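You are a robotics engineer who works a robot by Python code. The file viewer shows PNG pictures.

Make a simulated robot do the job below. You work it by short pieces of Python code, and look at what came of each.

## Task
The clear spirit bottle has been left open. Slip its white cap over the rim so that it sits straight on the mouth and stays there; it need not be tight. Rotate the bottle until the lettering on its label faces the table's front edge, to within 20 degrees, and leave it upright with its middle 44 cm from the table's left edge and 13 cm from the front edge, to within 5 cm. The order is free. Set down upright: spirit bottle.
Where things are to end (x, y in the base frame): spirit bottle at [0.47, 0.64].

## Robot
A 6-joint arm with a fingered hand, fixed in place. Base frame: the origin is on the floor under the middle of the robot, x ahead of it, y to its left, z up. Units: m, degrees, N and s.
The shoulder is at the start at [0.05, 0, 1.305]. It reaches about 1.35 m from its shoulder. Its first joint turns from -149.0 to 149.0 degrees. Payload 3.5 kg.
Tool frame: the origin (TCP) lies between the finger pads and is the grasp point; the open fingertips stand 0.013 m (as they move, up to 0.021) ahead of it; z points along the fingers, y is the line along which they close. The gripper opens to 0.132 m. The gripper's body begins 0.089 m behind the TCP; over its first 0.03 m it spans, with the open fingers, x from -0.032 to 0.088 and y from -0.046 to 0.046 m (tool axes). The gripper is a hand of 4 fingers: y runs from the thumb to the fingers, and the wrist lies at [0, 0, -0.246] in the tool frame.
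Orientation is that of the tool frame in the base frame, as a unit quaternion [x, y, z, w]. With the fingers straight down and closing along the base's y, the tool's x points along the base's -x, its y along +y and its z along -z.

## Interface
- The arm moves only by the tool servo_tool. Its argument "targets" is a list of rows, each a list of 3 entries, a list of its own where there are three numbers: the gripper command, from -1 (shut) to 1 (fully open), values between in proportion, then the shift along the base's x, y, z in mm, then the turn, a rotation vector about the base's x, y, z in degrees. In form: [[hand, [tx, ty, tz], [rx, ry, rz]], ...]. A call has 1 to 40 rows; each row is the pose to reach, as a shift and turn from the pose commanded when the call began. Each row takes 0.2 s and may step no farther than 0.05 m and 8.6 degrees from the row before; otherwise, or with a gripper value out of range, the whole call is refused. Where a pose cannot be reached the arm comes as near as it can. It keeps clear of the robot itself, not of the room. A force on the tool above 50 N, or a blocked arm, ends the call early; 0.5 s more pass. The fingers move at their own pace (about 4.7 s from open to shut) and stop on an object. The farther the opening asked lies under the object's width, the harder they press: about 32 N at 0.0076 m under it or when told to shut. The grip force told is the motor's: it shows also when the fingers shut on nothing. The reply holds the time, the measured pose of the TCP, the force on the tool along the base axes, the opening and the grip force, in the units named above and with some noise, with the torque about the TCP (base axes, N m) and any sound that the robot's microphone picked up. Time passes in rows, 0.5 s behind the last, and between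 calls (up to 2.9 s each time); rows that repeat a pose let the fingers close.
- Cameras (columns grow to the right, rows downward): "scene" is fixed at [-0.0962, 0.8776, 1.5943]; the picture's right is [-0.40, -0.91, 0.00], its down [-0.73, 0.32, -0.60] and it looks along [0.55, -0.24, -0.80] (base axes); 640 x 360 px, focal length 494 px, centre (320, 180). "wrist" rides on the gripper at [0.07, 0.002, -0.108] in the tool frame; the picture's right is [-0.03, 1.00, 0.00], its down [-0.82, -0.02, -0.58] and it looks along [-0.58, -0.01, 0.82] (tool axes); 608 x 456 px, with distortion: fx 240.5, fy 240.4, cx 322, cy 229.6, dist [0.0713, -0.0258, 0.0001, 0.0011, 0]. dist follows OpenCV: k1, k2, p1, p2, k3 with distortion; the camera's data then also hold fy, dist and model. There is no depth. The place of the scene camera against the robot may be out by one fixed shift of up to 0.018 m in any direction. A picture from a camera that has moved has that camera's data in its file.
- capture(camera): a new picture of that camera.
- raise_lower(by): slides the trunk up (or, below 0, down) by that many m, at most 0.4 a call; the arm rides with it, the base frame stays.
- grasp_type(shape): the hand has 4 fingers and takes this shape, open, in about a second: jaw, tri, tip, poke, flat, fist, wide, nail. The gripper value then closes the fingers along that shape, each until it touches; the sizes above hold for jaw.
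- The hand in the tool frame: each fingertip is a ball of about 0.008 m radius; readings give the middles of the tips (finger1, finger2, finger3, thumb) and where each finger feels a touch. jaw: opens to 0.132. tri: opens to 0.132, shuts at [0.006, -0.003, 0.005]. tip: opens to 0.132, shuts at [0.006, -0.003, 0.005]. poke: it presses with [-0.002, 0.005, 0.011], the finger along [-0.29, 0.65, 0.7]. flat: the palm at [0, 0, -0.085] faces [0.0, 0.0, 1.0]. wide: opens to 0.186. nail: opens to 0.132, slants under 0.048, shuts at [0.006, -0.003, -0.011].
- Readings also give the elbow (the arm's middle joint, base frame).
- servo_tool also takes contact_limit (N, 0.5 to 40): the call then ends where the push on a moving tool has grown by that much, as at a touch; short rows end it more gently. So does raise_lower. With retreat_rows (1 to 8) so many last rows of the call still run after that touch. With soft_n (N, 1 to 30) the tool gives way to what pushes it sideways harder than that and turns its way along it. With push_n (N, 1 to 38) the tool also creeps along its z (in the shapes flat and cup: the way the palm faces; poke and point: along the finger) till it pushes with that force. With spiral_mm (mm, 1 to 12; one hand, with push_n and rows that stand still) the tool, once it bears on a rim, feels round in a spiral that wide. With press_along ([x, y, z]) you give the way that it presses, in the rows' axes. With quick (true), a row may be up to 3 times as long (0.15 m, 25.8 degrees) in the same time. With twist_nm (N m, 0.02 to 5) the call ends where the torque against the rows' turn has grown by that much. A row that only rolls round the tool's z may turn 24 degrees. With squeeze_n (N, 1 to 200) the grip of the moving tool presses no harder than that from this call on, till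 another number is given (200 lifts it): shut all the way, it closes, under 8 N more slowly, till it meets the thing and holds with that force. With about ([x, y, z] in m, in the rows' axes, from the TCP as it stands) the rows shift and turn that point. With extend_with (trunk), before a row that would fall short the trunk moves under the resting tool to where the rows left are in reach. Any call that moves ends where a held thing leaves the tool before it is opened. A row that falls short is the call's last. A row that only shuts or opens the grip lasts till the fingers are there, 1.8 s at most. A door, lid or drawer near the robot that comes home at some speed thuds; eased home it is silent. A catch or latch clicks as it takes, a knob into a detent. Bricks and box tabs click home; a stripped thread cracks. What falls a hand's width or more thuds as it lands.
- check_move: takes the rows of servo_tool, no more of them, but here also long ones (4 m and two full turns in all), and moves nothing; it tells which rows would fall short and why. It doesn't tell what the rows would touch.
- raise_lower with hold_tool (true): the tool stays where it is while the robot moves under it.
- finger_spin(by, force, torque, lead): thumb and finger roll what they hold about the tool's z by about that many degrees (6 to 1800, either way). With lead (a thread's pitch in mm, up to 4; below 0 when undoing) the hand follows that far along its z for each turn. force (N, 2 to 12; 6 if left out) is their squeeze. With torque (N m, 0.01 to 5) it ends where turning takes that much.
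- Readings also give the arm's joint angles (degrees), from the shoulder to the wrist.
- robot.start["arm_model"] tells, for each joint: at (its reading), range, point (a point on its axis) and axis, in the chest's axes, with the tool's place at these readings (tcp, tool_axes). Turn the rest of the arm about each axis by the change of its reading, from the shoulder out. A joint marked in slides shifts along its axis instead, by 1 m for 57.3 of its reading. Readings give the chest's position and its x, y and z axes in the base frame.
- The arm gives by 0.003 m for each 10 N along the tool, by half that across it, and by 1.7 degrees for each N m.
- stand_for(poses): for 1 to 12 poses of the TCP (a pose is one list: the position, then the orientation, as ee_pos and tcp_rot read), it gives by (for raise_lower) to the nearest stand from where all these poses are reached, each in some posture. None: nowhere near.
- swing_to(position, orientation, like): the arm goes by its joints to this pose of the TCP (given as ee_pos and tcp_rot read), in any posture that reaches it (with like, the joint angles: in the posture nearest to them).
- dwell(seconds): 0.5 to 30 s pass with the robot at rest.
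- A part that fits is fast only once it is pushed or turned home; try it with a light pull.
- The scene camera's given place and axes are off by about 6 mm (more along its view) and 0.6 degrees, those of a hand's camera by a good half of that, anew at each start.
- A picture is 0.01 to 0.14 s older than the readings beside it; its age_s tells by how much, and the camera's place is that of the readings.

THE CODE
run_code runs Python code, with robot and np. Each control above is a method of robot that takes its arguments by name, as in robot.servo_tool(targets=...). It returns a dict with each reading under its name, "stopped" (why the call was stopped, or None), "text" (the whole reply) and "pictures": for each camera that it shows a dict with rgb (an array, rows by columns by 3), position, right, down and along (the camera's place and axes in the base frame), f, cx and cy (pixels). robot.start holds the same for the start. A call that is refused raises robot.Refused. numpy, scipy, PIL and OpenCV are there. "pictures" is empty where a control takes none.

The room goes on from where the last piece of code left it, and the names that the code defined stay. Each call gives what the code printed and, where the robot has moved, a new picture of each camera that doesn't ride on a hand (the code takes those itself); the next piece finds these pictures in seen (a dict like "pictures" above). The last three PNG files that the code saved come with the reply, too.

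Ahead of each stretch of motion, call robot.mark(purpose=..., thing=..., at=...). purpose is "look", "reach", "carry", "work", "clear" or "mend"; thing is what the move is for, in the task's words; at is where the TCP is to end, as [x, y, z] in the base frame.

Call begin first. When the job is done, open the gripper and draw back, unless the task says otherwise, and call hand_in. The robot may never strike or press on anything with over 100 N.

Request:
begin()

```text
The code runs in /workdir/runs/start0.
time_s: 0.0
ee_pos: [0.4306, 0.4152, 1.0575]
tcp_rot: [0.0, 1.0, 0.0, 0.0]
ft_force: [0.0, -0.3, -0.4]
torque: [-0.01, 0.01, 0.01]
grip_width: 0.132
gripper_force: 0.1
shape: jaw
fingertips: [[0.0183, 0.0742, 0.0045], [-0.0177, 0.0741, 0.0052], [-0.0184, -0.0736, 0.0048], [0.0184, -0.0736, 0.0047]]
joint angles: [-47.5, 0.0, 2.4, 2.3, 0.0, -90.0, -42.5]
elbow: [0.3644, 0.3436, 1.3027]
trunk travel left (down, up): [-0.97, 0.0]
chest position: [0.0012, -0.0007, 1.3056]
chest axes: [[1.0, 0.0, 0.0], [0.0, 1.0, 0.0], [0.0, 0.0, 1.0]]
at 0 s; pictures: scene
```

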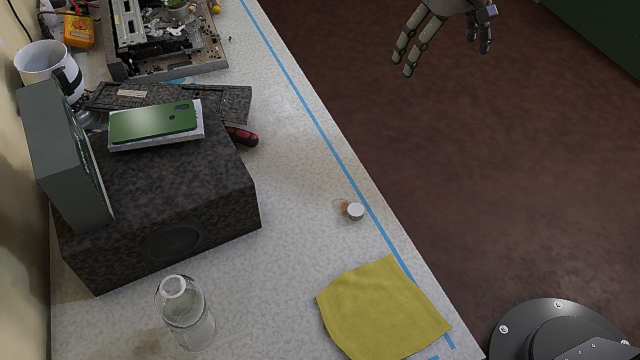

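```python
import pprint
s=robot.start
for k,v in s.items():
    if k!='pictures': print(k, v)
for k,p in s['pictures'].items():
    print(k,{a:b for a,b in p.items() if a!='rgb'})
from PIL import Image
r=robot.capture(camera='wrist')
print(r['text'])
pw=r['pictures']['wrist']
print({a:b for a,b in pw.items() if a!='rgb'})
Image.fromarray(pw['rgb']).save('w0.png')
im=Image.fromarray(s['pictures']['scene']['rgb'])
im.resize((1920,1080),Image.LANCZOS).save('s0.png')
```

```text
stopped None
text time_s: 0.0
ee_pos: [0.4306, 0.4152, 1.0575]
tcp_rot: [0.0, 1.0, 0.0, 0.0]
ft_force: [0.0, -0.3, -0.4]
torque: [-0.01, 0.01, 0.01]
grip_width: 0.132
gripper_force: 0.1
shape: jaw
fingertips: [[0.0183, 0.0742, 0.0045], [-0.0177, 0.0741, 0.0052], [-0.0184, -0.0736, 0.0048], [0.0184, -0.0736, 0.0047]]
joint angles: [-47.5, 0.0, 2.4, 2.3, 0.0, -90.0, -42.5]
elbow: [0.3644, 0.3436, 1.3027]
trunk travel left (down, up): [-0.97, 0.0]
chest position: [0.0012, -0.0007, 1.3056]
chest axes: [[1.0, 0.0, 0.0], [0.0, 1.0, 0.0], [0.0, 0.0, 1.0]]
time_s 0.0
ee_pos [0.4306, 0.4152, 1.0575]
tcp_rot [0.0, 1.0, 0.0, 0.0]
ft_force [0.0, -0.3, -0.4]
torque [-0.01, 0.01, 0.01]
grip_width 0.132
gripper_force 0.1
shape jaw
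fingertips [[0.0183, 0.0742, 0.0045], [-0.0177, 0.0741, 0.0052], [-0.0184, -0.0736, 0.0048], [0.0184, -0.0736, 0.0047]]
joint angles [-47.5, 0.0, 2.4, 2.3, 0.0, -90.0, -42.5]
elbow [0.3644, 0.3436, 1.3027]
trunk travel left (down, up) [-0.97, 0.0]
chest position [0.0012, -0.0007, 1.3056]
chest axes [[1.0, 0.0, 0.0], [0.0, 1.0, 0.0], [0.0, 0.0, 1.0]]
arm_model {'at': [-47.49, 0.0, 2.45, 2.31, 0.0, -90.0, -42.51], 'range': [[-147.0, 147.0], [0.0, 0.0], [0.0, 18.0], [0.0, 18.0], [-164.0, 164.0], [-115.0, 115.0], [-172.0, 172.0]], 'point': [[0.05, 0.0, -0.11], [0.05, 0.0, 0.0], [0.3221, 0.2969, 0.0], [0.3629, 0.3414, 0.0], [0.3629, 0.3414, 0.0], [0.4305, 0.4151, 0.0], [0.4305, 0.4151, -0.065]], 'axis': [[0.0, 0.0, -1.0], [0.0, 0.0, 0.0], [0.6757, 0.7372, 0.0], [0.6757, 0.7372, 0.0], [0.6757, 0.7372, 0.0], [0.7372, -0.6757, 0.0], [0.0, -0.0001, -1.0]], 'slides': [False, False, True, True, False, False, False], 'tcp': [0.4305, 0.4151, -0.2463], 'tool_axes': [[-1.0, 0.0, 0.0], [0.0, 1.0, -0.0001], [0.0, -0.0001, -1.0]]}
scene {'position': array([-0.0962,  0.8776,  1.5943]), 'right': array([-0.404 , -0.9148,  0.    ]), 'down': array([-0.7301,  0.3224, -0.6025]), 'along': array([ 0.5512, -0.2434, -0.7981]), 'f': 494.5, 'cx': 320.0, 'cy': 180.0, 'age_s': 0.086}
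wrist {'position': array([0.3604, 0.4156, 1.1678]), 'right': array([ 0.0252,  0.9997, -0.0017]), 'down': array([ 0.8155, -0.0196,  0.5785]), 'along': array([ 0.5783, -0.016 , -0.8157]), 'f': 240.5, 'cx': 322.0, 'cy': 229.6, 'fy': 240.4, 'dist': array([ 0.0713, -0.0258,  0.0001,  0.0011,  0.    ]), 'model': 'radial', 'age_s': 0.027}
taken
{'position': array([0.3604, 0.4156, 1.1678]), 'right': array([ 0.0252,  0.9997, -0.0017]), 'down': array([ 0.8155, -0.0196,  0.5785]), 'along': array([ 0.5783, -0.016 , -0.8157]), 'f': 240.5, 'cx': 322.0, 'cy': 229.6, 'fy': 240.4, 'dist': array([ 0.0713, -0.0258,  0.0001,  0.0011,  0.    ]), 'model': 'radial', 'age_s': 0.027}
at 0 s; pictures: w0.png, s0.png
```

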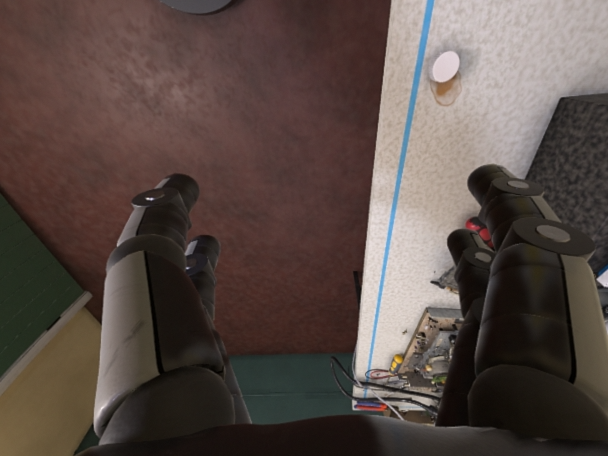

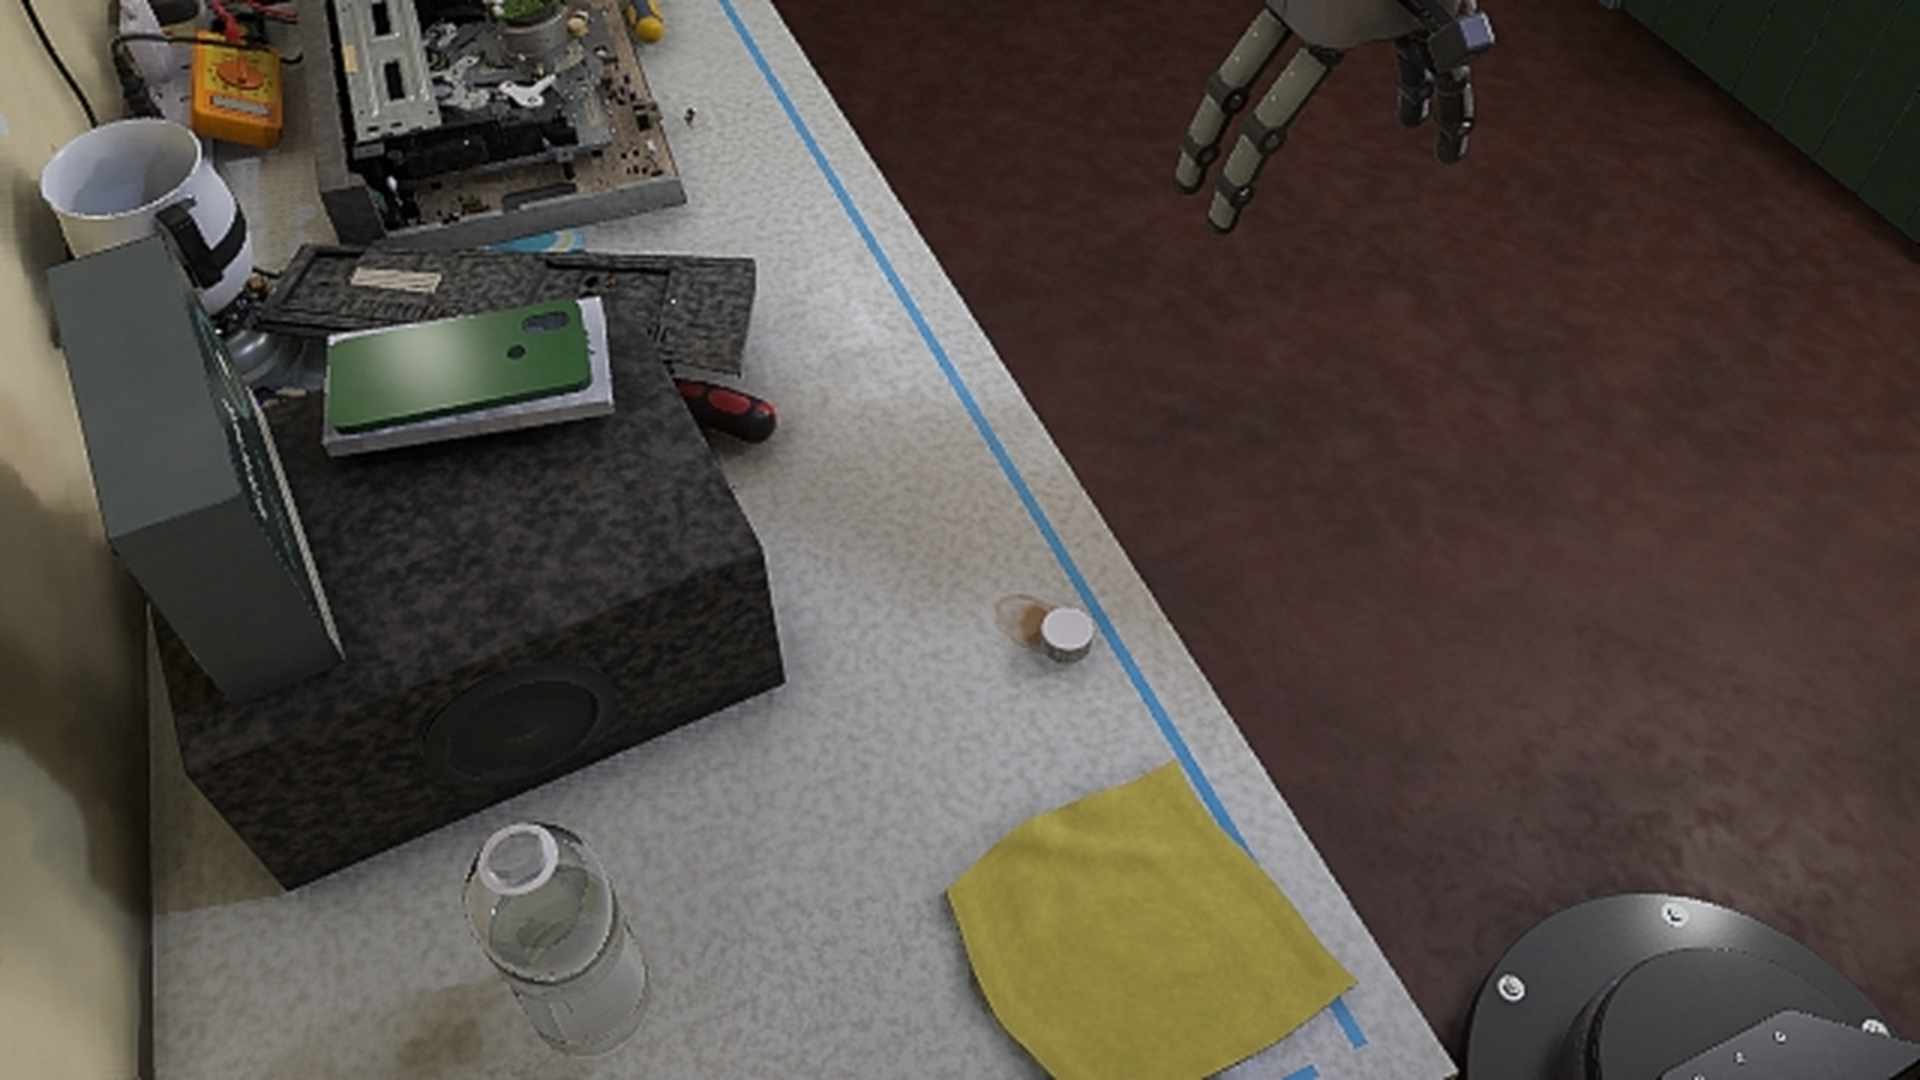

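```python
import cv2
from scipy.spatial.transform import Rotation as R
def ray(p,u,v):
    if 'dist' in p:
        K=np.array([[p['f'],0,p['cx']],[0,p['fy'],p['cy']],[0,0,1.]])
        xy=cv2.undistortPointsIter(np.array([[[u,v]]],float),K,np.array(p['dist'],float),None,None,(3,100,1e-9))[0,0]
    else: xy=[(u-p['cx'])/p['f'],(v-p['cy'])/p['f']]
    d=p['along']+xy[0]*p['right']+xy[1]*p['down']
    return np.array(p['position']),d/np.linalg.norm(d)
def proj(p,X):
    X=np.atleast_2d(X)-p['position']
    z=X@p['along'];x=X@p['right']/z;y=X@p['down']/z
    if 'dist' in p:
        k1,k2,p1,p2,k3=p['dist'];r2=x*x+y*y;f=1+k1*r2+k2*r2*r2+k3*r2**3
        x,y=x*f+2*p1*x*y+p2*(r2+2*x*x),y*f+p1*(r2+2*y*y)+2*p2*x*y
    return np.stack([x*p['f']+p['cx'],y*p.get('fy',p['f'])+p['cy']],1)
def onz(p,u,v,z):
    o,d=ray(p,u,v);return o+d*(z-o[2])/d[2]
def tri(*rays):
    A=np.zeros((3,3));b=np.zeros(3)
    for o,d in rays:
        M=np.eye(3)-np.outer(d,d);A+=M;b+=M@o
    X=np.linalg.solve(A,b)
    return X,[float(np.linalg.norm(np.cross(X-o,d))) for o,d in rays]
def crop(p,u0,v0,u1,v1,k,name):
    Image.fromarray(p['rgb'] if isinstance(p,dict) else p).crop((u0,v0,u1,v1)).resize(((u1-u0)*k,(v1-v0)*k),Image.BICUBIC).save(name)
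np.set_printoptions(precision=4,suppress=True)
ps=s['pictures']['scene']
print('cap',tri(ray(ps,355.2,209.2),ray(pw,445.5,66)))
print('speaker low corner',tri(ray(ps,261,227.5),ray(pw,560,97)))
print('red handle',tri(ray(ps,258,140),ray(pw,466,224)))
def avg(cam,n=8):
    ps_=[robot.capture(camera=cam)['pictures'][cam] for i in range(n)]
    p=dict(ps_[-1]);p['rgb']=np.mean([q['rgb'].astype(float) for q in ps_],0).round().astype(np.uint8)
    for k in ['position','right','down','along']: p[k]=np.mean([q[k] for q in ps_],0)
    return p
S0=avg('scene');W0=avg('wrist')
crop(S0,140,260,240,360,10,'a.png');crop(S0,325,185,385,235,14,'b.png');crop(W0,410,30,490,120,10,'c.png')
```

```text
cap (array([0.3819, 0.5858, 0.7579]), [0.0029705979433105644, 0.0029705979433104304])
speaker low corner (array([0.4287, 0.7737, 0.7408]), [0.002585045885316159, 0.0025850458853161618])
red handle (array([0.6501, 0.7029, 0.7487]), [0.0003595238924099962, 0.0003595238924099183])
at 0 s; pictures: a.png, b.png, c.png
```

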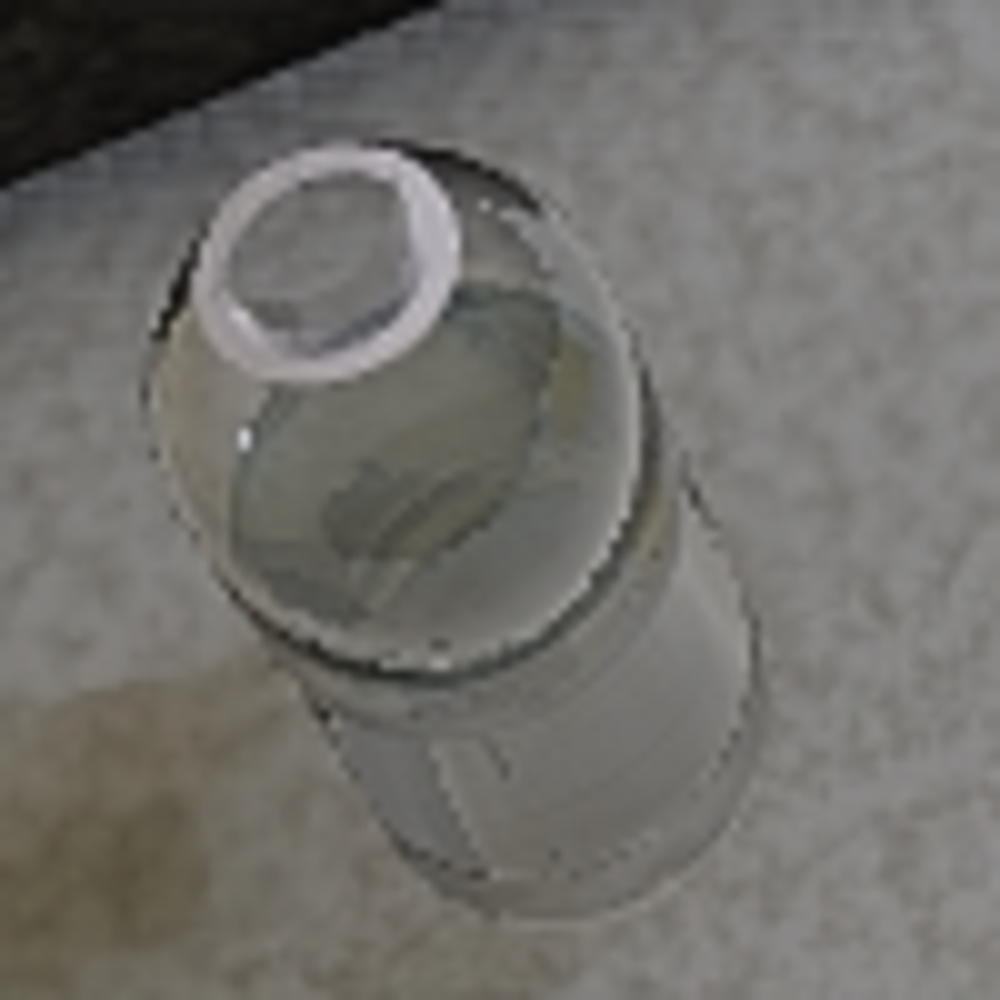

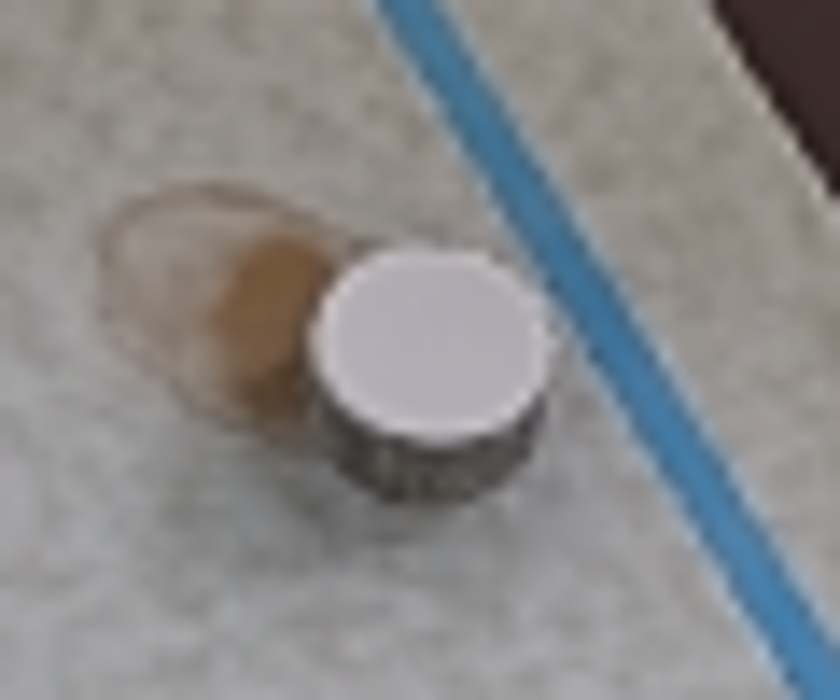

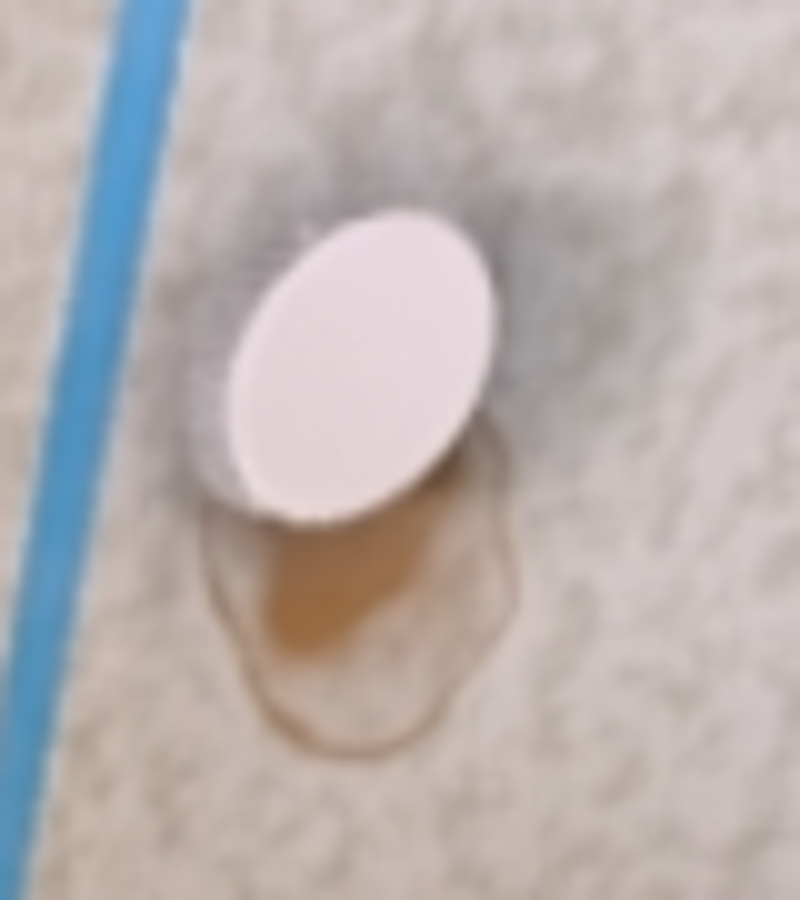

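```python
for zt in [0.73,0.74,0.75]:
    print('zt',zt)
    print(' edge scene',onz(ps,258,0,zt),onz(ps,485,358,zt),' edge wrist',onz(pw,392,0,zt),onz(pw,358,330,zt))
    print(' back edge',onz(ps,51,350,zt),onz(ps,50,220,zt))
    print(' speaker',onz(ps,96,296,zt),onz(ps,261,227.5,zt))
    print(' cloth',[onz(ps,*q,zt) for q in [(392,254),(316,297),(452,328)]])
    b=onz(ps,140+56,260+72.5,zt);print(' bottle base',b)
    o,d=ray(ps,140+32.3,260+25.8)
    X,e=tri((o,d),(b,np.array([0,0,1.])));print(' mouth',X,e, 'dia',26.5/494.5*((X-o)@ps['along']))
print('capdia',17.3/494.5*((np.array([0.3819,0.5858,0.758])-ps['position'])@ps['along']))
print(onz(ps,325+30.6,185+35.5,0.74),onz(ps,325+30.6,185+31,0.758))
```

```text
zt 0.73
 edge scene [1.1994 0.5102 0.73  ] [0.0346 0.5092 0.73  ]  edge wrist [0.3081 0.5066 0.73  ] [1.0565 0.5092 0.73  ]
 back edge [0.3509 1.1915 0.73  ] [0.6312 1.1656 0.73  ]
 speaker [0.4217 1.1045 0.73  ] [0.4382 0.7733 0.73  ]
 cloth [array([0.2766, 0.5581, 0.73  ]), array([0.2545, 0.7308, 0.73  ]), array([0.1024, 0.5321, 0.73  ])]
 bottle base [0.2792 0.9526 0.73  ]
 mouth [0.2795 0.9511 0.9184] [0.001521252322204876, 0.0015212523222051532] dia 0.03904545956010433
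zt 0.74
 edge scene [1.1844 0.5144 0.74  ] [0.0331 0.5135 0.74  ]  edge wrist [0.3093 0.5045 0.74  ] [1.0406 0.507  0.74  ]
 back edge [0.3457 1.1879 0.74  ] [0.6228 1.1623 0.74  ]
 speaker [0.4157 1.1019 0.74  ] [0.432  0.7745 0.74  ]
 cloth [array([0.2723, 0.5618, 0.74  ]), array([0.2505, 0.7325, 0.74  ]), array([0.1001, 0.5361, 0.74  ])]
 bottle base [0.2749 0.9518 0.74  ]
 mouth [0.2751 0.9503 0.9262] [0.001503651346592147, 0.0015036513465924066] dia 0.03859370137937884
zt 0.75
 edge scene [1.1694 0.5187 0.75  ] [0.0316 0.5178 0.75  ]  edge wrist [0.3105 0.5024 0.75  ] [1.0247 0.5049 0.75  ]
 back edge [0.3405 1.1842 0.75  ] [0.6144 1.1589 0.75  ]
 speaker [0.4097 1.0992 0.75  ] [0.4259 0.7757 0.75  ]
 cloth [array([0.268 , 0.5655, 0.75  ]), array([0.2464, 0.7342, 0.75  ]), array([0.0978, 0.5401, 0.75  ])]
 bottle base [0.2705 0.9509 0.75  ]
 mouth [0.2708 0.9494 0.9341] [0.0014860503709795661, 0.0014860503709796392] dia 0.03814194319865335
capdia 0.03505493822244692
[0.3699 0.5925 0.74  ] [0.3696 0.5937 0.758 ]
at 0 s; pictures: none, as the robot has not moved
```

```python
def rect(p,c,z,half=0.04,n=640):
    g=np.linspace(-half,half,n)
    X,Y=np.meshgrid(c[0]+g,c[1]-g)
    uv=proj(p,np.stack([X.ravel(),Y.ravel(),np.full(X.size,z)],1)).reshape(n,n,2).astype(np.float32)
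    im=cv2.remap(p['rgb'],uv[...,0],uv[...,1],cv2.INTER_CUBIC)
    return im
def grid(im,half,step=0.01):
    im=im.copy();n=im.shape[0]
    for a in np.arange(-half,half+1e-9,step):
        for b in np.arange(-half,half+1e-9,step):
            cv2.circle(im,(int(round((a+half)/2/half*(n-1))),int(round((b+half)/2/half*(n-1)))),2,(255,0,0),-1)
    return im
a=grid(rect(S0,(0.275,0.95),0.926),0.04);b=grid(rect(S0,(0.382,0.586),0.758),0.04);c=grid(rect(W0,(0.382,0.586),0.758),0.04)
Image.fromarray(np.hstack([a,b,c])).save('a.png')
S0=avg('scene',24)
q=S0['rgb'][262:360,140:240].astype(float);q=np.clip((q-60)*2.6,0,255).astype(np.uint8)
Image.fromarray(q).resize((1000,980),Image.LANCZOS).save('b.png')
R0=R.from_quat([0,1,0,0])
def Q(psi): return R.from_euler('z',psi,degrees=True)*R0
print(robot.stand_for(poses=[[0.382,0.586,0.755]+list(Q(90).as_quat()),[0.275,0.95,1.0]+list(Q(90).as_quat()),[0.275,0.95,0.85]+list(Q(90).as_quat()),[0.47,0.64,0.85]+list(Q(0).as_quat())])['text'])
print(robot.check_move(targets=[[-0.27,[-49,171,-200],[0,0,90]],[-0.27,[-49,171,-300],[0,0,90]]])['text'])
```

```text
by: None
would fall short: row 1, 2 (row 1: the arm can't take that pose from this posture; short by 0.267 m and 90.0 degrees; the last pose is in reach with the trunk moved by -0.3 m; with extend_with the robot looks for a place from which the rows are in reach)
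fingertips at the last pose, as now bent (base frame): [[0.308, 0.568, 0.754], [0.308, 0.604, 0.754], [0.456, 0.604, 0.754], [0.456, 0.568, 0.754]]
at 0 s; pictures: scene, a.png, b.png
```

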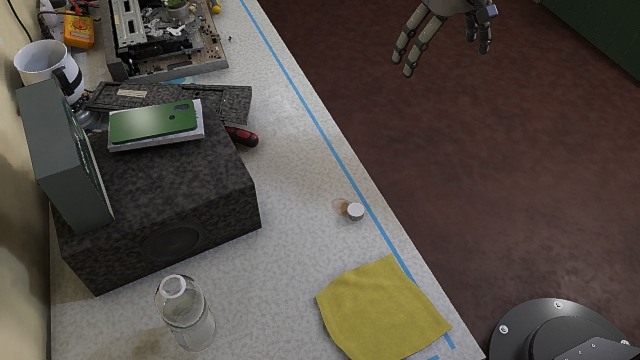

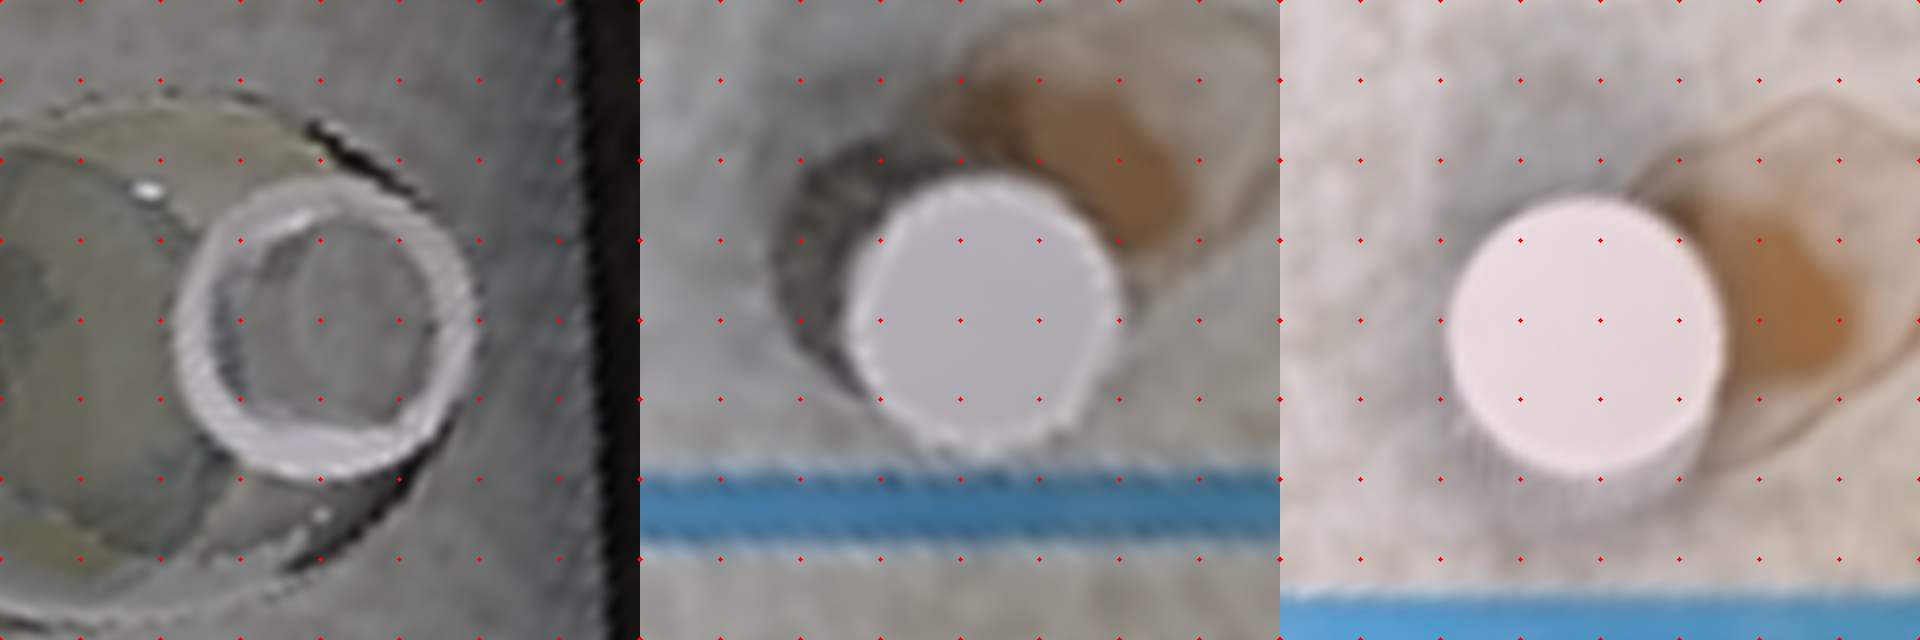

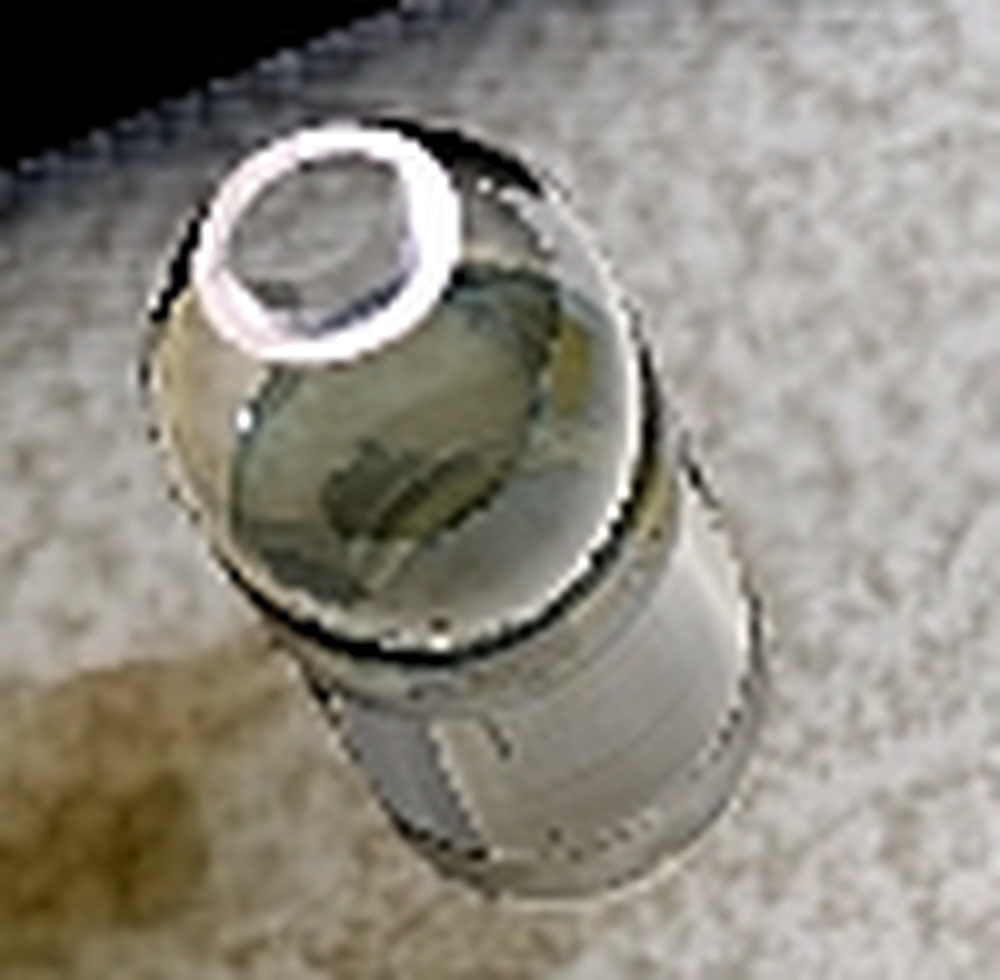

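```python
for dz in [0,-10,-20,-30,-40,-50,-60,-80,-100,10]:
    print(dz,robot.check_move(targets=[[-0.27,[-49,171,dz],[0,0,90]]])['text'].split('\n')[0])
print([m for m in dir(robot) if not m.startswith('_')])
```

```text
0 every row is in reach
-10 would fall short: row 1 (row 1: the arm can't take that pose from this posture; short by 0.135 m and 68.0 degrees; no clear posture reaches the last pose from here; with extend_with the robot looks for a place from which the rows are in reach)
-20 would fall short: row 1 (row 1: the arm can't take that pose from this posture; short by 0.157 m and 79.0 degrees; no clear posture reaches the last pose from here; with extend_with the robot looks for a place from which the rows are in reach)
-30 would fall short: row 1 (row 1: the arm can't take that pose from this posture; short by 0.17 m and 85.0 degrees; no clear posture reaches the last pose from here; with extend_with the robot looks for a place from which the rows are in reach)
-40 would fall short: row 1 (row 1: the arm can't take that pose from this posture; short by 0.172 m and 85.0 degrees; no clear posture reaches the last pose from here; with extend_with the robot looks for a place from which the rows are in reach)
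-50 would fall short: row 1 (row 1: the arm can't take that pose from this posture; short by 0.18 m and 87.0 degrees; the last pose is in reach with the trunk moved by -0.05 m; with extend_with the robot looks for a place from which the rows are in reach)
-60 would fall short: row 1 (row 1: the arm can't take that pose from this posture; short by 0.183 m and 87.0 degrees; no clear posture reaches the last pose from here; with extend_with the robot looks for a place from which the rows are in reach)
-80 would fall short: row 1 (row 1: the arm can't take that pose from this posture; short by 0.19 m and 87.0 degrees; no clear posture reaches the last pose from here; with extend_with the robot looks for a place from which the rows are in reach)
-100 would fall short: row 1 (row 1: the arm can't take that pose from this posture; short by 0.202 m and 89.0 degrees; the last pose is in reach with the trunk moved by -0.1 m; with extend_with the robot looks for a place from which the rows are in reach)
10 would fall short: row 1 (row 1: the arm can't take that pose from this posture; short by 0.135 m and 68.0 degrees; no clear posture reaches the last pose from here; with extend_with the robot looks for a place from which the rows are in reach)
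['Refused', 'start']
at 0 s; pictures: scene
```

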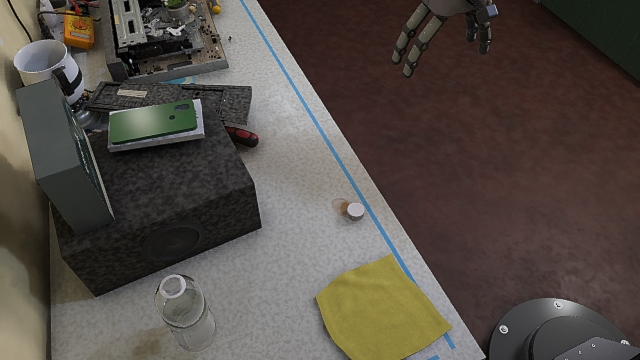

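```python
state={'pos':np.array([0.4305,0.4151]),'psi':0.0,'g':1.0}
LOG=[]
def prof(n,ramp=0.25):
    t=np.linspace(0,1,2001);v=np.minimum(1,np.minimum(t,1-t)/ramp);v=np.sin(v*np.pi/2)**2
    c=np.cumsum(v);c=(c-c[0])/(c[-1]-c[0]);return np.interp(np.arange(1,n+1)/n,t,c)
def gval(w): return 2*w/0.132-1
def rows_to(xy,psi,g,n,ramp=0.25):
    d=(np.array(xy)-state['pos'])*1000;a=psi-state['psi']
    return [[float(g),[float(d[0]*k),float(d[1]*k),0.0],[0.0,0.0,float(a*k)]] for k in prof(n,ramp)]
def go(xy,psi,g,n,ramp=0.25,**kw):
    r=robot.servo_tool(targets=rows_to(xy,psi,g,n,ramp),**kw)
    state.update(pos=np.array(xy,float),psi=psi,g=g);LOG.append(r);print(r['text']);return r
def lift(by,**kw):
    r=robot.raise_lower(by=float(by),**kw);LOG.append(r);print(r['text']);return r
robot.mark(purpose='reach',thing='white cap',at=[0.381,0.586,0.76])
r=go([0.381,0.586],90,gval(0.052),15)
W1=avg('wrist');S1=avg('scene')
print({a:b for a,b in W1.items() if a!='rgb'})
crop(W1,0,0,608,456,2,'a.png')
```

```text
time_s: 3.5
ee_pos: [0.3792, 0.5849, 1.0589]
tcp_rot: [0.707, -0.707, 0.0, 0.001]
ft_force: [-0.4, 0.4, 0.2]
torque: [-0.02, 0.01, 0.03]
grip_width: 0.0519
gripper_force: 0.1
shape: jaw
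fingertips: [[0.0185, 0.0341, 0.0047], [-0.0175, 0.0339, 0.0055], [-0.0182, -0.0341, 0.0049], [0.0181, -0.035, 0.0047]]
joint angles: [-60.6, 0.0, 5.6, 5.5, 0.0, -90.1, -119.4]
elbow: [0.3297, 0.4989, 1.3025]
joints allow a turn about the tool's z of: [290.0, -50.0]
trunk travel left (down, up): [-0.97, 0.0]
chest position: [0.0012, -0.0007, 1.3056]
chest axes: [[1.0, 0.0, 0.0], [0.0, 1.0, 0.0], [0.0, 0.0, 1.0]]
{'position': array([0.38  , 0.5153, 1.1681]), 'right': array([-0.9997,  0.0257, -0.0002]), 'down': array([0.0209, 0.8169, 0.5764]), 'along': array([ 0.0149,  0.5762, -0.8172]), 'f': 240.5, 'cx': 322.0, 'cy': 229.6, 'fy': 240.4, 'dist': array([ 0.0713, -0.0258,  0.0001,  0.0011,  0.    ]), 'model': 'radial', 'age_s': 0.053}
at 4 s; pictures: scene, a.png
```

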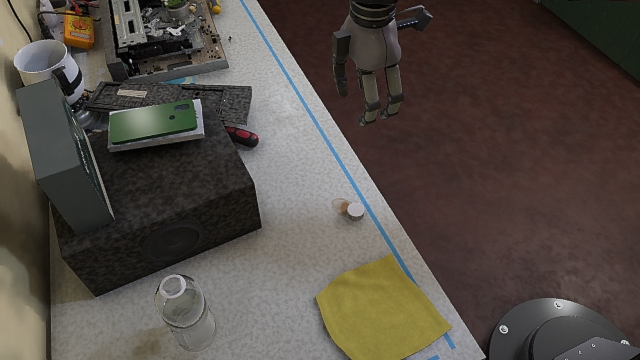

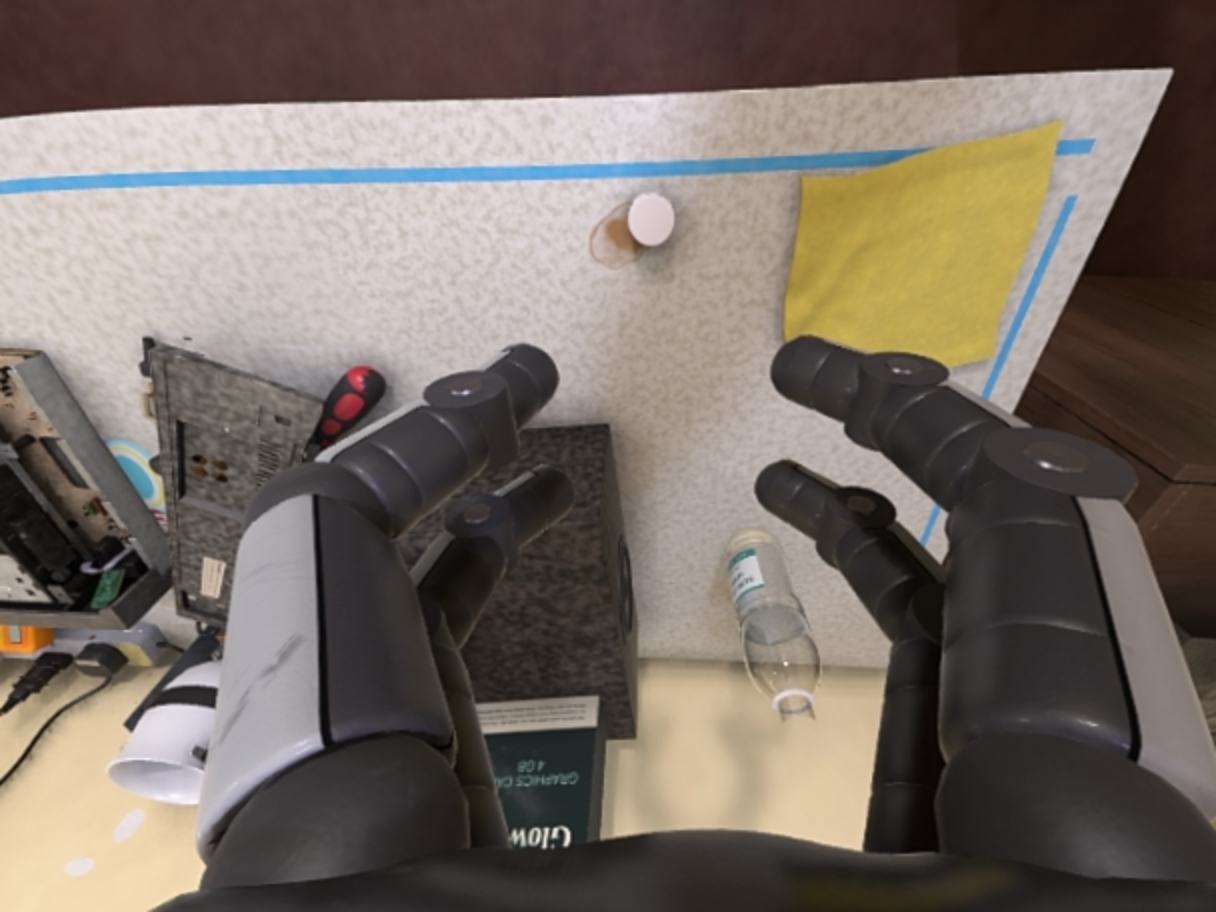

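```python
W1=avg('wrist',16)
Image.fromarray(W1['rgb']).crop((345,255,430,370)).resize((850,1150),Image.LANCZOS).rotate(180).save('a.png')
print('cap',tri(ray(W0,445.8,66.2),ray(W1,325.3,109.5)))
print('ring',tri(ray(S0,172.3,285.8),ray(W1,396,349.5)))
print('corner',tri(ray(S0,485.5,358),ray(W1,585.5,34.5)))
print({a:b for a,b in W1.items() if a!='rgb'})
print([robot.capture(camera='wrist')['pictures']['wrist']['position'] for i in range(4)])
print(robot.capture(camera='wrist').keys())
```

```text
cap (array([0.3779, 0.5774, 0.7753]), [0.0010194761299619564, 0.0010194761299619473])
ring (array([0.264 , 0.945 , 0.9375]), [0.005109235089438825, 0.005109235089438903])
corner (array([0.031 , 0.5093, 0.7423]), [0.004339151922109986, 0.00433915192211007])
{'position': array([0.38  , 0.5153, 1.1681]), 'right': array([-0.9997,  0.0257, -0.0002]), 'down': array([0.0209, 0.8169, 0.5764]), 'along': array([ 0.0149,  0.5762, -0.8172]), 'f': 240.5, 'cx': 322.0, 'cy': 229.6, 'fy': 240.4, 'dist': array([ 0.0713, -0.0258,  0.0001,  0.0011,  0.    ]), 'model': 'radial', 'age_s': 0.053}
[array([0.38  , 0.5153, 1.1681]), array([0.38  , 0.5153, 1.1681]), array([0.38  , 0.5153, 1.1681]), array([0.38  , 0.5153, 1.1681])]
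dict_keys(['stopped', 'text', 'taken', 'pictures'])
at 4 s; pictures: a.png
```

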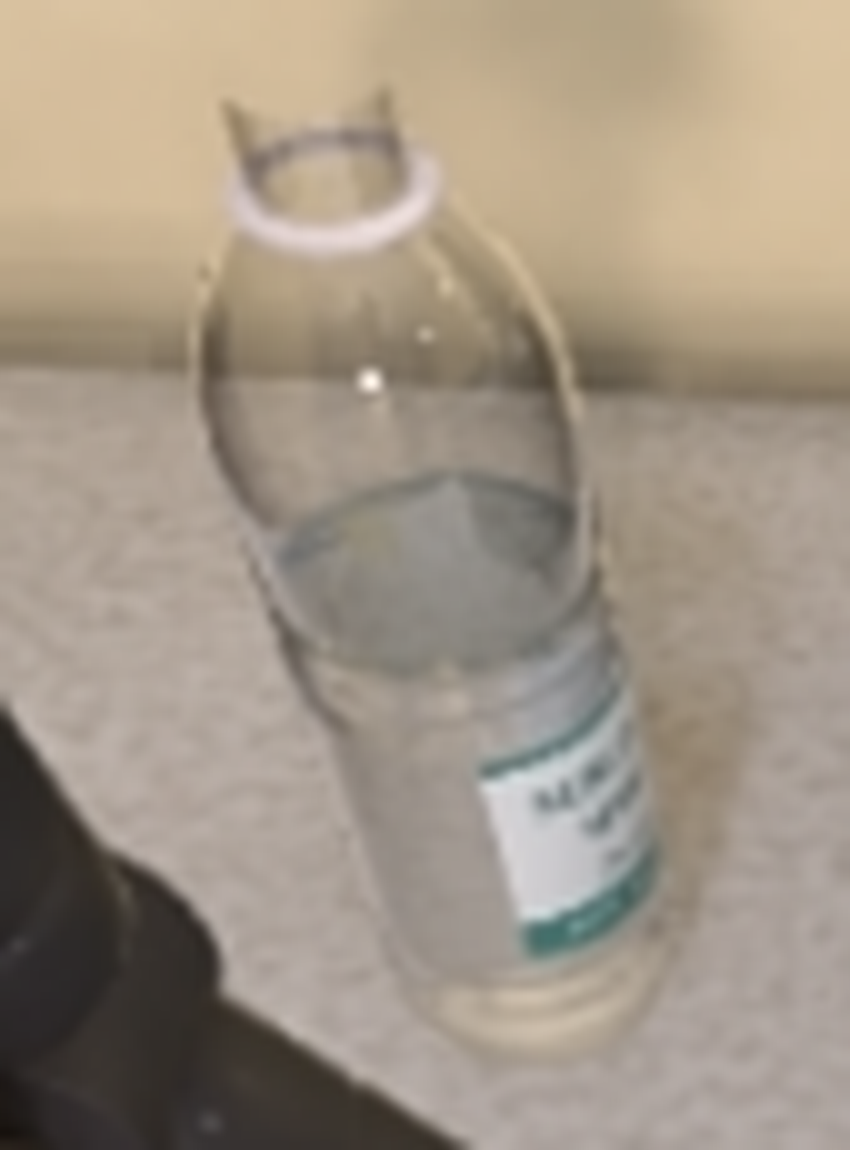

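```python
r1=r
r2=lift(-0.21)
W2=avg('wrist',12);S2=avg('scene')
print({a:b for a,b in W2.items() if a!='rgb'})
crop(W2,0,0,608,456,2,'a.png')
```

```text
time_s: 6.3
ee_pos: [0.3805, 0.5846, 0.8487]
tcp_rot: [-0.707, 0.708, 0.0, -0.001]
ft_force: [-0.1, -0.1, 0.7]
torque: [-0.03, 0.01, 0.03]
grip_width: 0.0519
gripper_force: 0.1
shape: jaw
fingertips: [[0.0185, 0.0341, 0.0047], [-0.0175, 0.0339, 0.0055], [-0.0182, -0.0341, 0.0049], [0.0181, -0.035, 0.0047]]
joint angles: [-60.5, 0.0, 5.6, 5.5, 0.0, -90.1, -119.4]
elbow: [0.3299, 0.4993, 1.0967]
trunk travel left (down, up): [-0.76, 0.21]
chest position: [0.0002, -0.0002, 1.0949]
chest axes: [[1.0, 0.0, 0.0], [0.0, 1.0, 0.0001], [0.0, -0.0001, 1.0]]
{'position': array([0.3786, 0.5151, 0.9582]), 'right': array([-0.9996,  0.0257,  0.0009]), 'down': array([0.0215, 0.8168, 0.5766]), 'along': array([ 0.0141,  0.5764, -0.8171]), 'f': 240.5, 'cx': 322.0, 'cy': 229.6, 'fy': 240.4, 'dist': array([ 0.0713, -0.0258,  0.0001,  0.0011,  0.    ]), 'model': 'radial', 'age_s': 0.035}
at 6 s; pictures: scene, a.png
```

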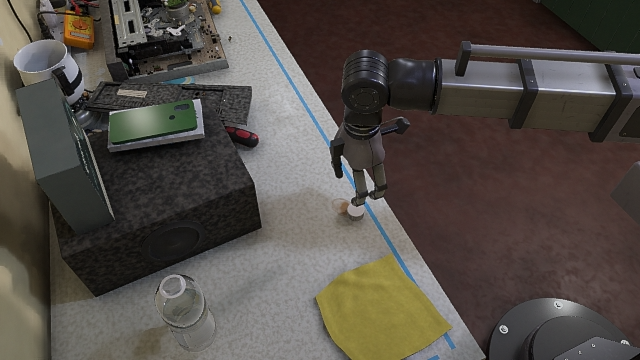

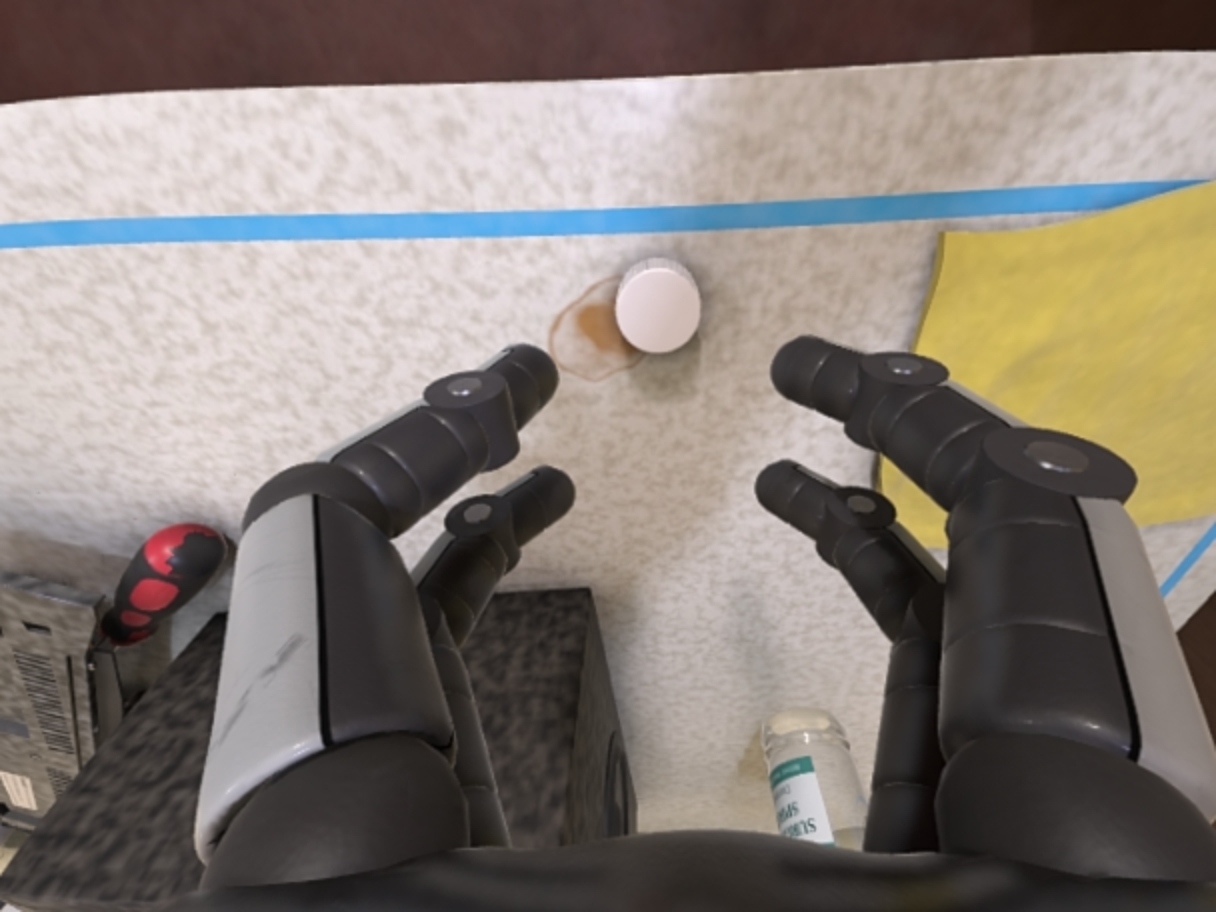

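```python
from scipy.optimize import least_squares
def Rc(p): return np.stack([p['right'],p['down'],p['along']],1)
views=[dict(p=W0,pos=np.array([0.4305,0.4151,1.0587]),psi=0.),dict(p=W1,pos=np.array([0.3805,0.5853,1.0587]),psi=90.),dict(p=W2,pos=np.array([0.3805,0.5853,0.8487]),psi=90.)]
Rn=R.from_matrix([Q(v['psi']).as_matrix().T@Rc(v['p']) for v in views]).mean()
tn=np.array([0.07,0.002,-0.108])
print(Rn.as_matrix(),[Q(v['psi']).inv().apply(v['p']['position']-v['pos']) for v in views])
def wcam(p,pos,psi,he=np.zeros(6),dp=np.zeros(6)):
    Rt=R.from_rotvec(dp[3:])*Q(psi)
    M=(Rt*R.from_rotvec(he[3:])*Rn).as_matrix()
    q=dict(p);q['position']=pos+dp[:3]+Rt.apply(tn+he[:3]);q['right'],q['down'],q['along']=M.T
    return q
def scam(p,sc=np.zeros(6)):
    M=(R.from_rotvec(sc[3:])*R.from_matrix(Rc(ps))).as_matrix()
    q=dict(p);q['position']=ps['position']+sc[:3];q['right'],q['down'],q['along']=M.T
    return q
def norm_xy(p,uv):
    uv=np.array(uv,float).reshape(-1,1,2)
    if 'dist' in p:
        K=np.array([[p['f'],0,p['cx']],[0,p['fy'],p['cy']],[0,0,1.]])
        return cv2.undistortPointsIter(uv,K,np.array(p['dist'],float),None,None,(3,100,1e-9))[:,0]
    return (uv[:,0]-[p['cx'],p['cy']])/p['f']
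def onzn(p,xy,z):
    d=p['along']+xy[:,:1]*p['right']+xy[:,1:]*p['down'];o=p['position']
    return o+d*((z-o[2])/d[:,2:])
def rectmap(p,z,x0=0.0,x1=0.9,y0=0.48,y1=1.2,res=0.001):
    X,Y=np.meshgrid(np.arange(x0,x1,res),np.arange(y0,y1,res))
    P=np.stack([X.ravel(),Y.ravel(),np.full(X.size,z)],1)
    uv=proj(p,P).reshape(*X.shape,2).astype(np.float32)
    D=P-p['position'];cs=(D@p['along']/np.linalg.norm(D,axis=1)).reshape(X.shape)
    im=cv2.remap(p['rgb'],uv[...,0],uv[...,1],cv2.INTER_CUBIC);im[cs<0.5]=0
    return im
def match(pa,pb,z,hw=22,sr=16,step=22,thr=0.7):
    A=rectmap(pa,z);B=rectmap(pb,z)
    def pre(I):
        g=np.log(I.astype(np.float32).mean(2)+10);return cv2.GaussianBlur(g,(0,0),1.3)-cv2.GaussianBlur(g,(0,0),7)
    a,b=pre(A),pre(B);out=[]
    ma=A.mean(2)>85;mb=B.mean(2)>85
    for i in range(hw+sr,a.shape[0]-hw-sr,step):
        for j in range(hw+sr,a.shape[1]-hw-sr,step):
            if not ma[i-hw-3:i+hw+4,j-hw-3:j+hw+4].all() or not mb[i-hw-3:i+hw+4,j-hw-3:j+hw+4].all(): continue
            x,y=j*0.001,0.48+i*0.001
            if max(abs(x-0.379),abs(y-0.583))<0.048: continue
            c=cv2.matchTemplate(b[i-hw-sr:i+hw+sr+1,j-hw-sr:j+hw+sr+1],a[i-hw:i+hw+1,j-hw:j+hw+1],cv2.TM_CCOEFF_NORMED)
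            _,mx,_,(u,v)=cv2.minMaxLoc(c)
            if mx<thr or u in(0,2*sr) or v in(0,2*sr): continue
            cu=c[v,u-1]+c[v,u+1]-2*mx;cv_=c[v-1,u]+c[v+1,u]-2*mx
            if min(-cu,-cv_)<0.02: continue
            du=(c[v,u-1]-c[v,u+1])/2/cu;dv=(c[v-1,u]-c[v+1,u])/2/cv_
            out.append(np.r_[proj(pa,[x,y,z])[0],proj(pb,[x+(u+du-sr)*0.001,y+(v+dv-sr)*0.001,z])[0],mx])
    return np.array(out).reshape(-1,5)
cams=[wcam(v['p'],v['pos'],v['psi']) for v in views]
for z in [0.74,0.75,0.76]:
    print(z,[len(match(cams[i],cams[j],z)) for i,j in [(0,1),(1,2),(0,2)]],len(match(S0,cams[1],z,thr=0.6)),len(match(S0,cams[2],z,thr=0.6)))
im=cv2.resize(W2['rgb'][110:290,220:440],None,fx=5,fy=5,interpolation=cv2.INTER_CUBIC)
def sphere_outline(c,X,rad):
    d=X-c['position'];L=np.linalg.norm(d);d/=L;e1=np.cross(d,[1,0,0.1]);e1/=np.linalg.norm(e1);e2=np.cross(d,e1)
    t=np.linspace(0,2*np.pi,60)[:,None]
    return proj(c,X+rad/np.sqrt(1-(rad/L)**2)*(np.cos(t)*e1+np.sin(t)*e2))
for t in r2['fingertips']:
    for u,v in sphere_outline(cams[2],views[2]['pos']+Q(90).apply(t),0.008):
        cv2.circle(im,(int((u-220+0.5)*5),int((v-110+0.5)*5)),1,(255,0,0),-1)
Image.fromarray(im).save('a.png')
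```

```text
[[-0.0255 -0.8164 -0.577 ]
 [ 0.9997 -0.0207 -0.015 ]
 [ 0.0003 -0.5771  0.8166]] [array([ 0.0701,  0.0005, -0.1091]), array([ 0.07  ,  0.0005, -0.1094]), array([ 0.0702,  0.0019, -0.1095])]
0.74 [98, 111, 31] 193 80
0.75 [87, 96, 24] 179 36
0.76 [79, 59, 21] 29 0
at 6 s; pictures: a.png
```

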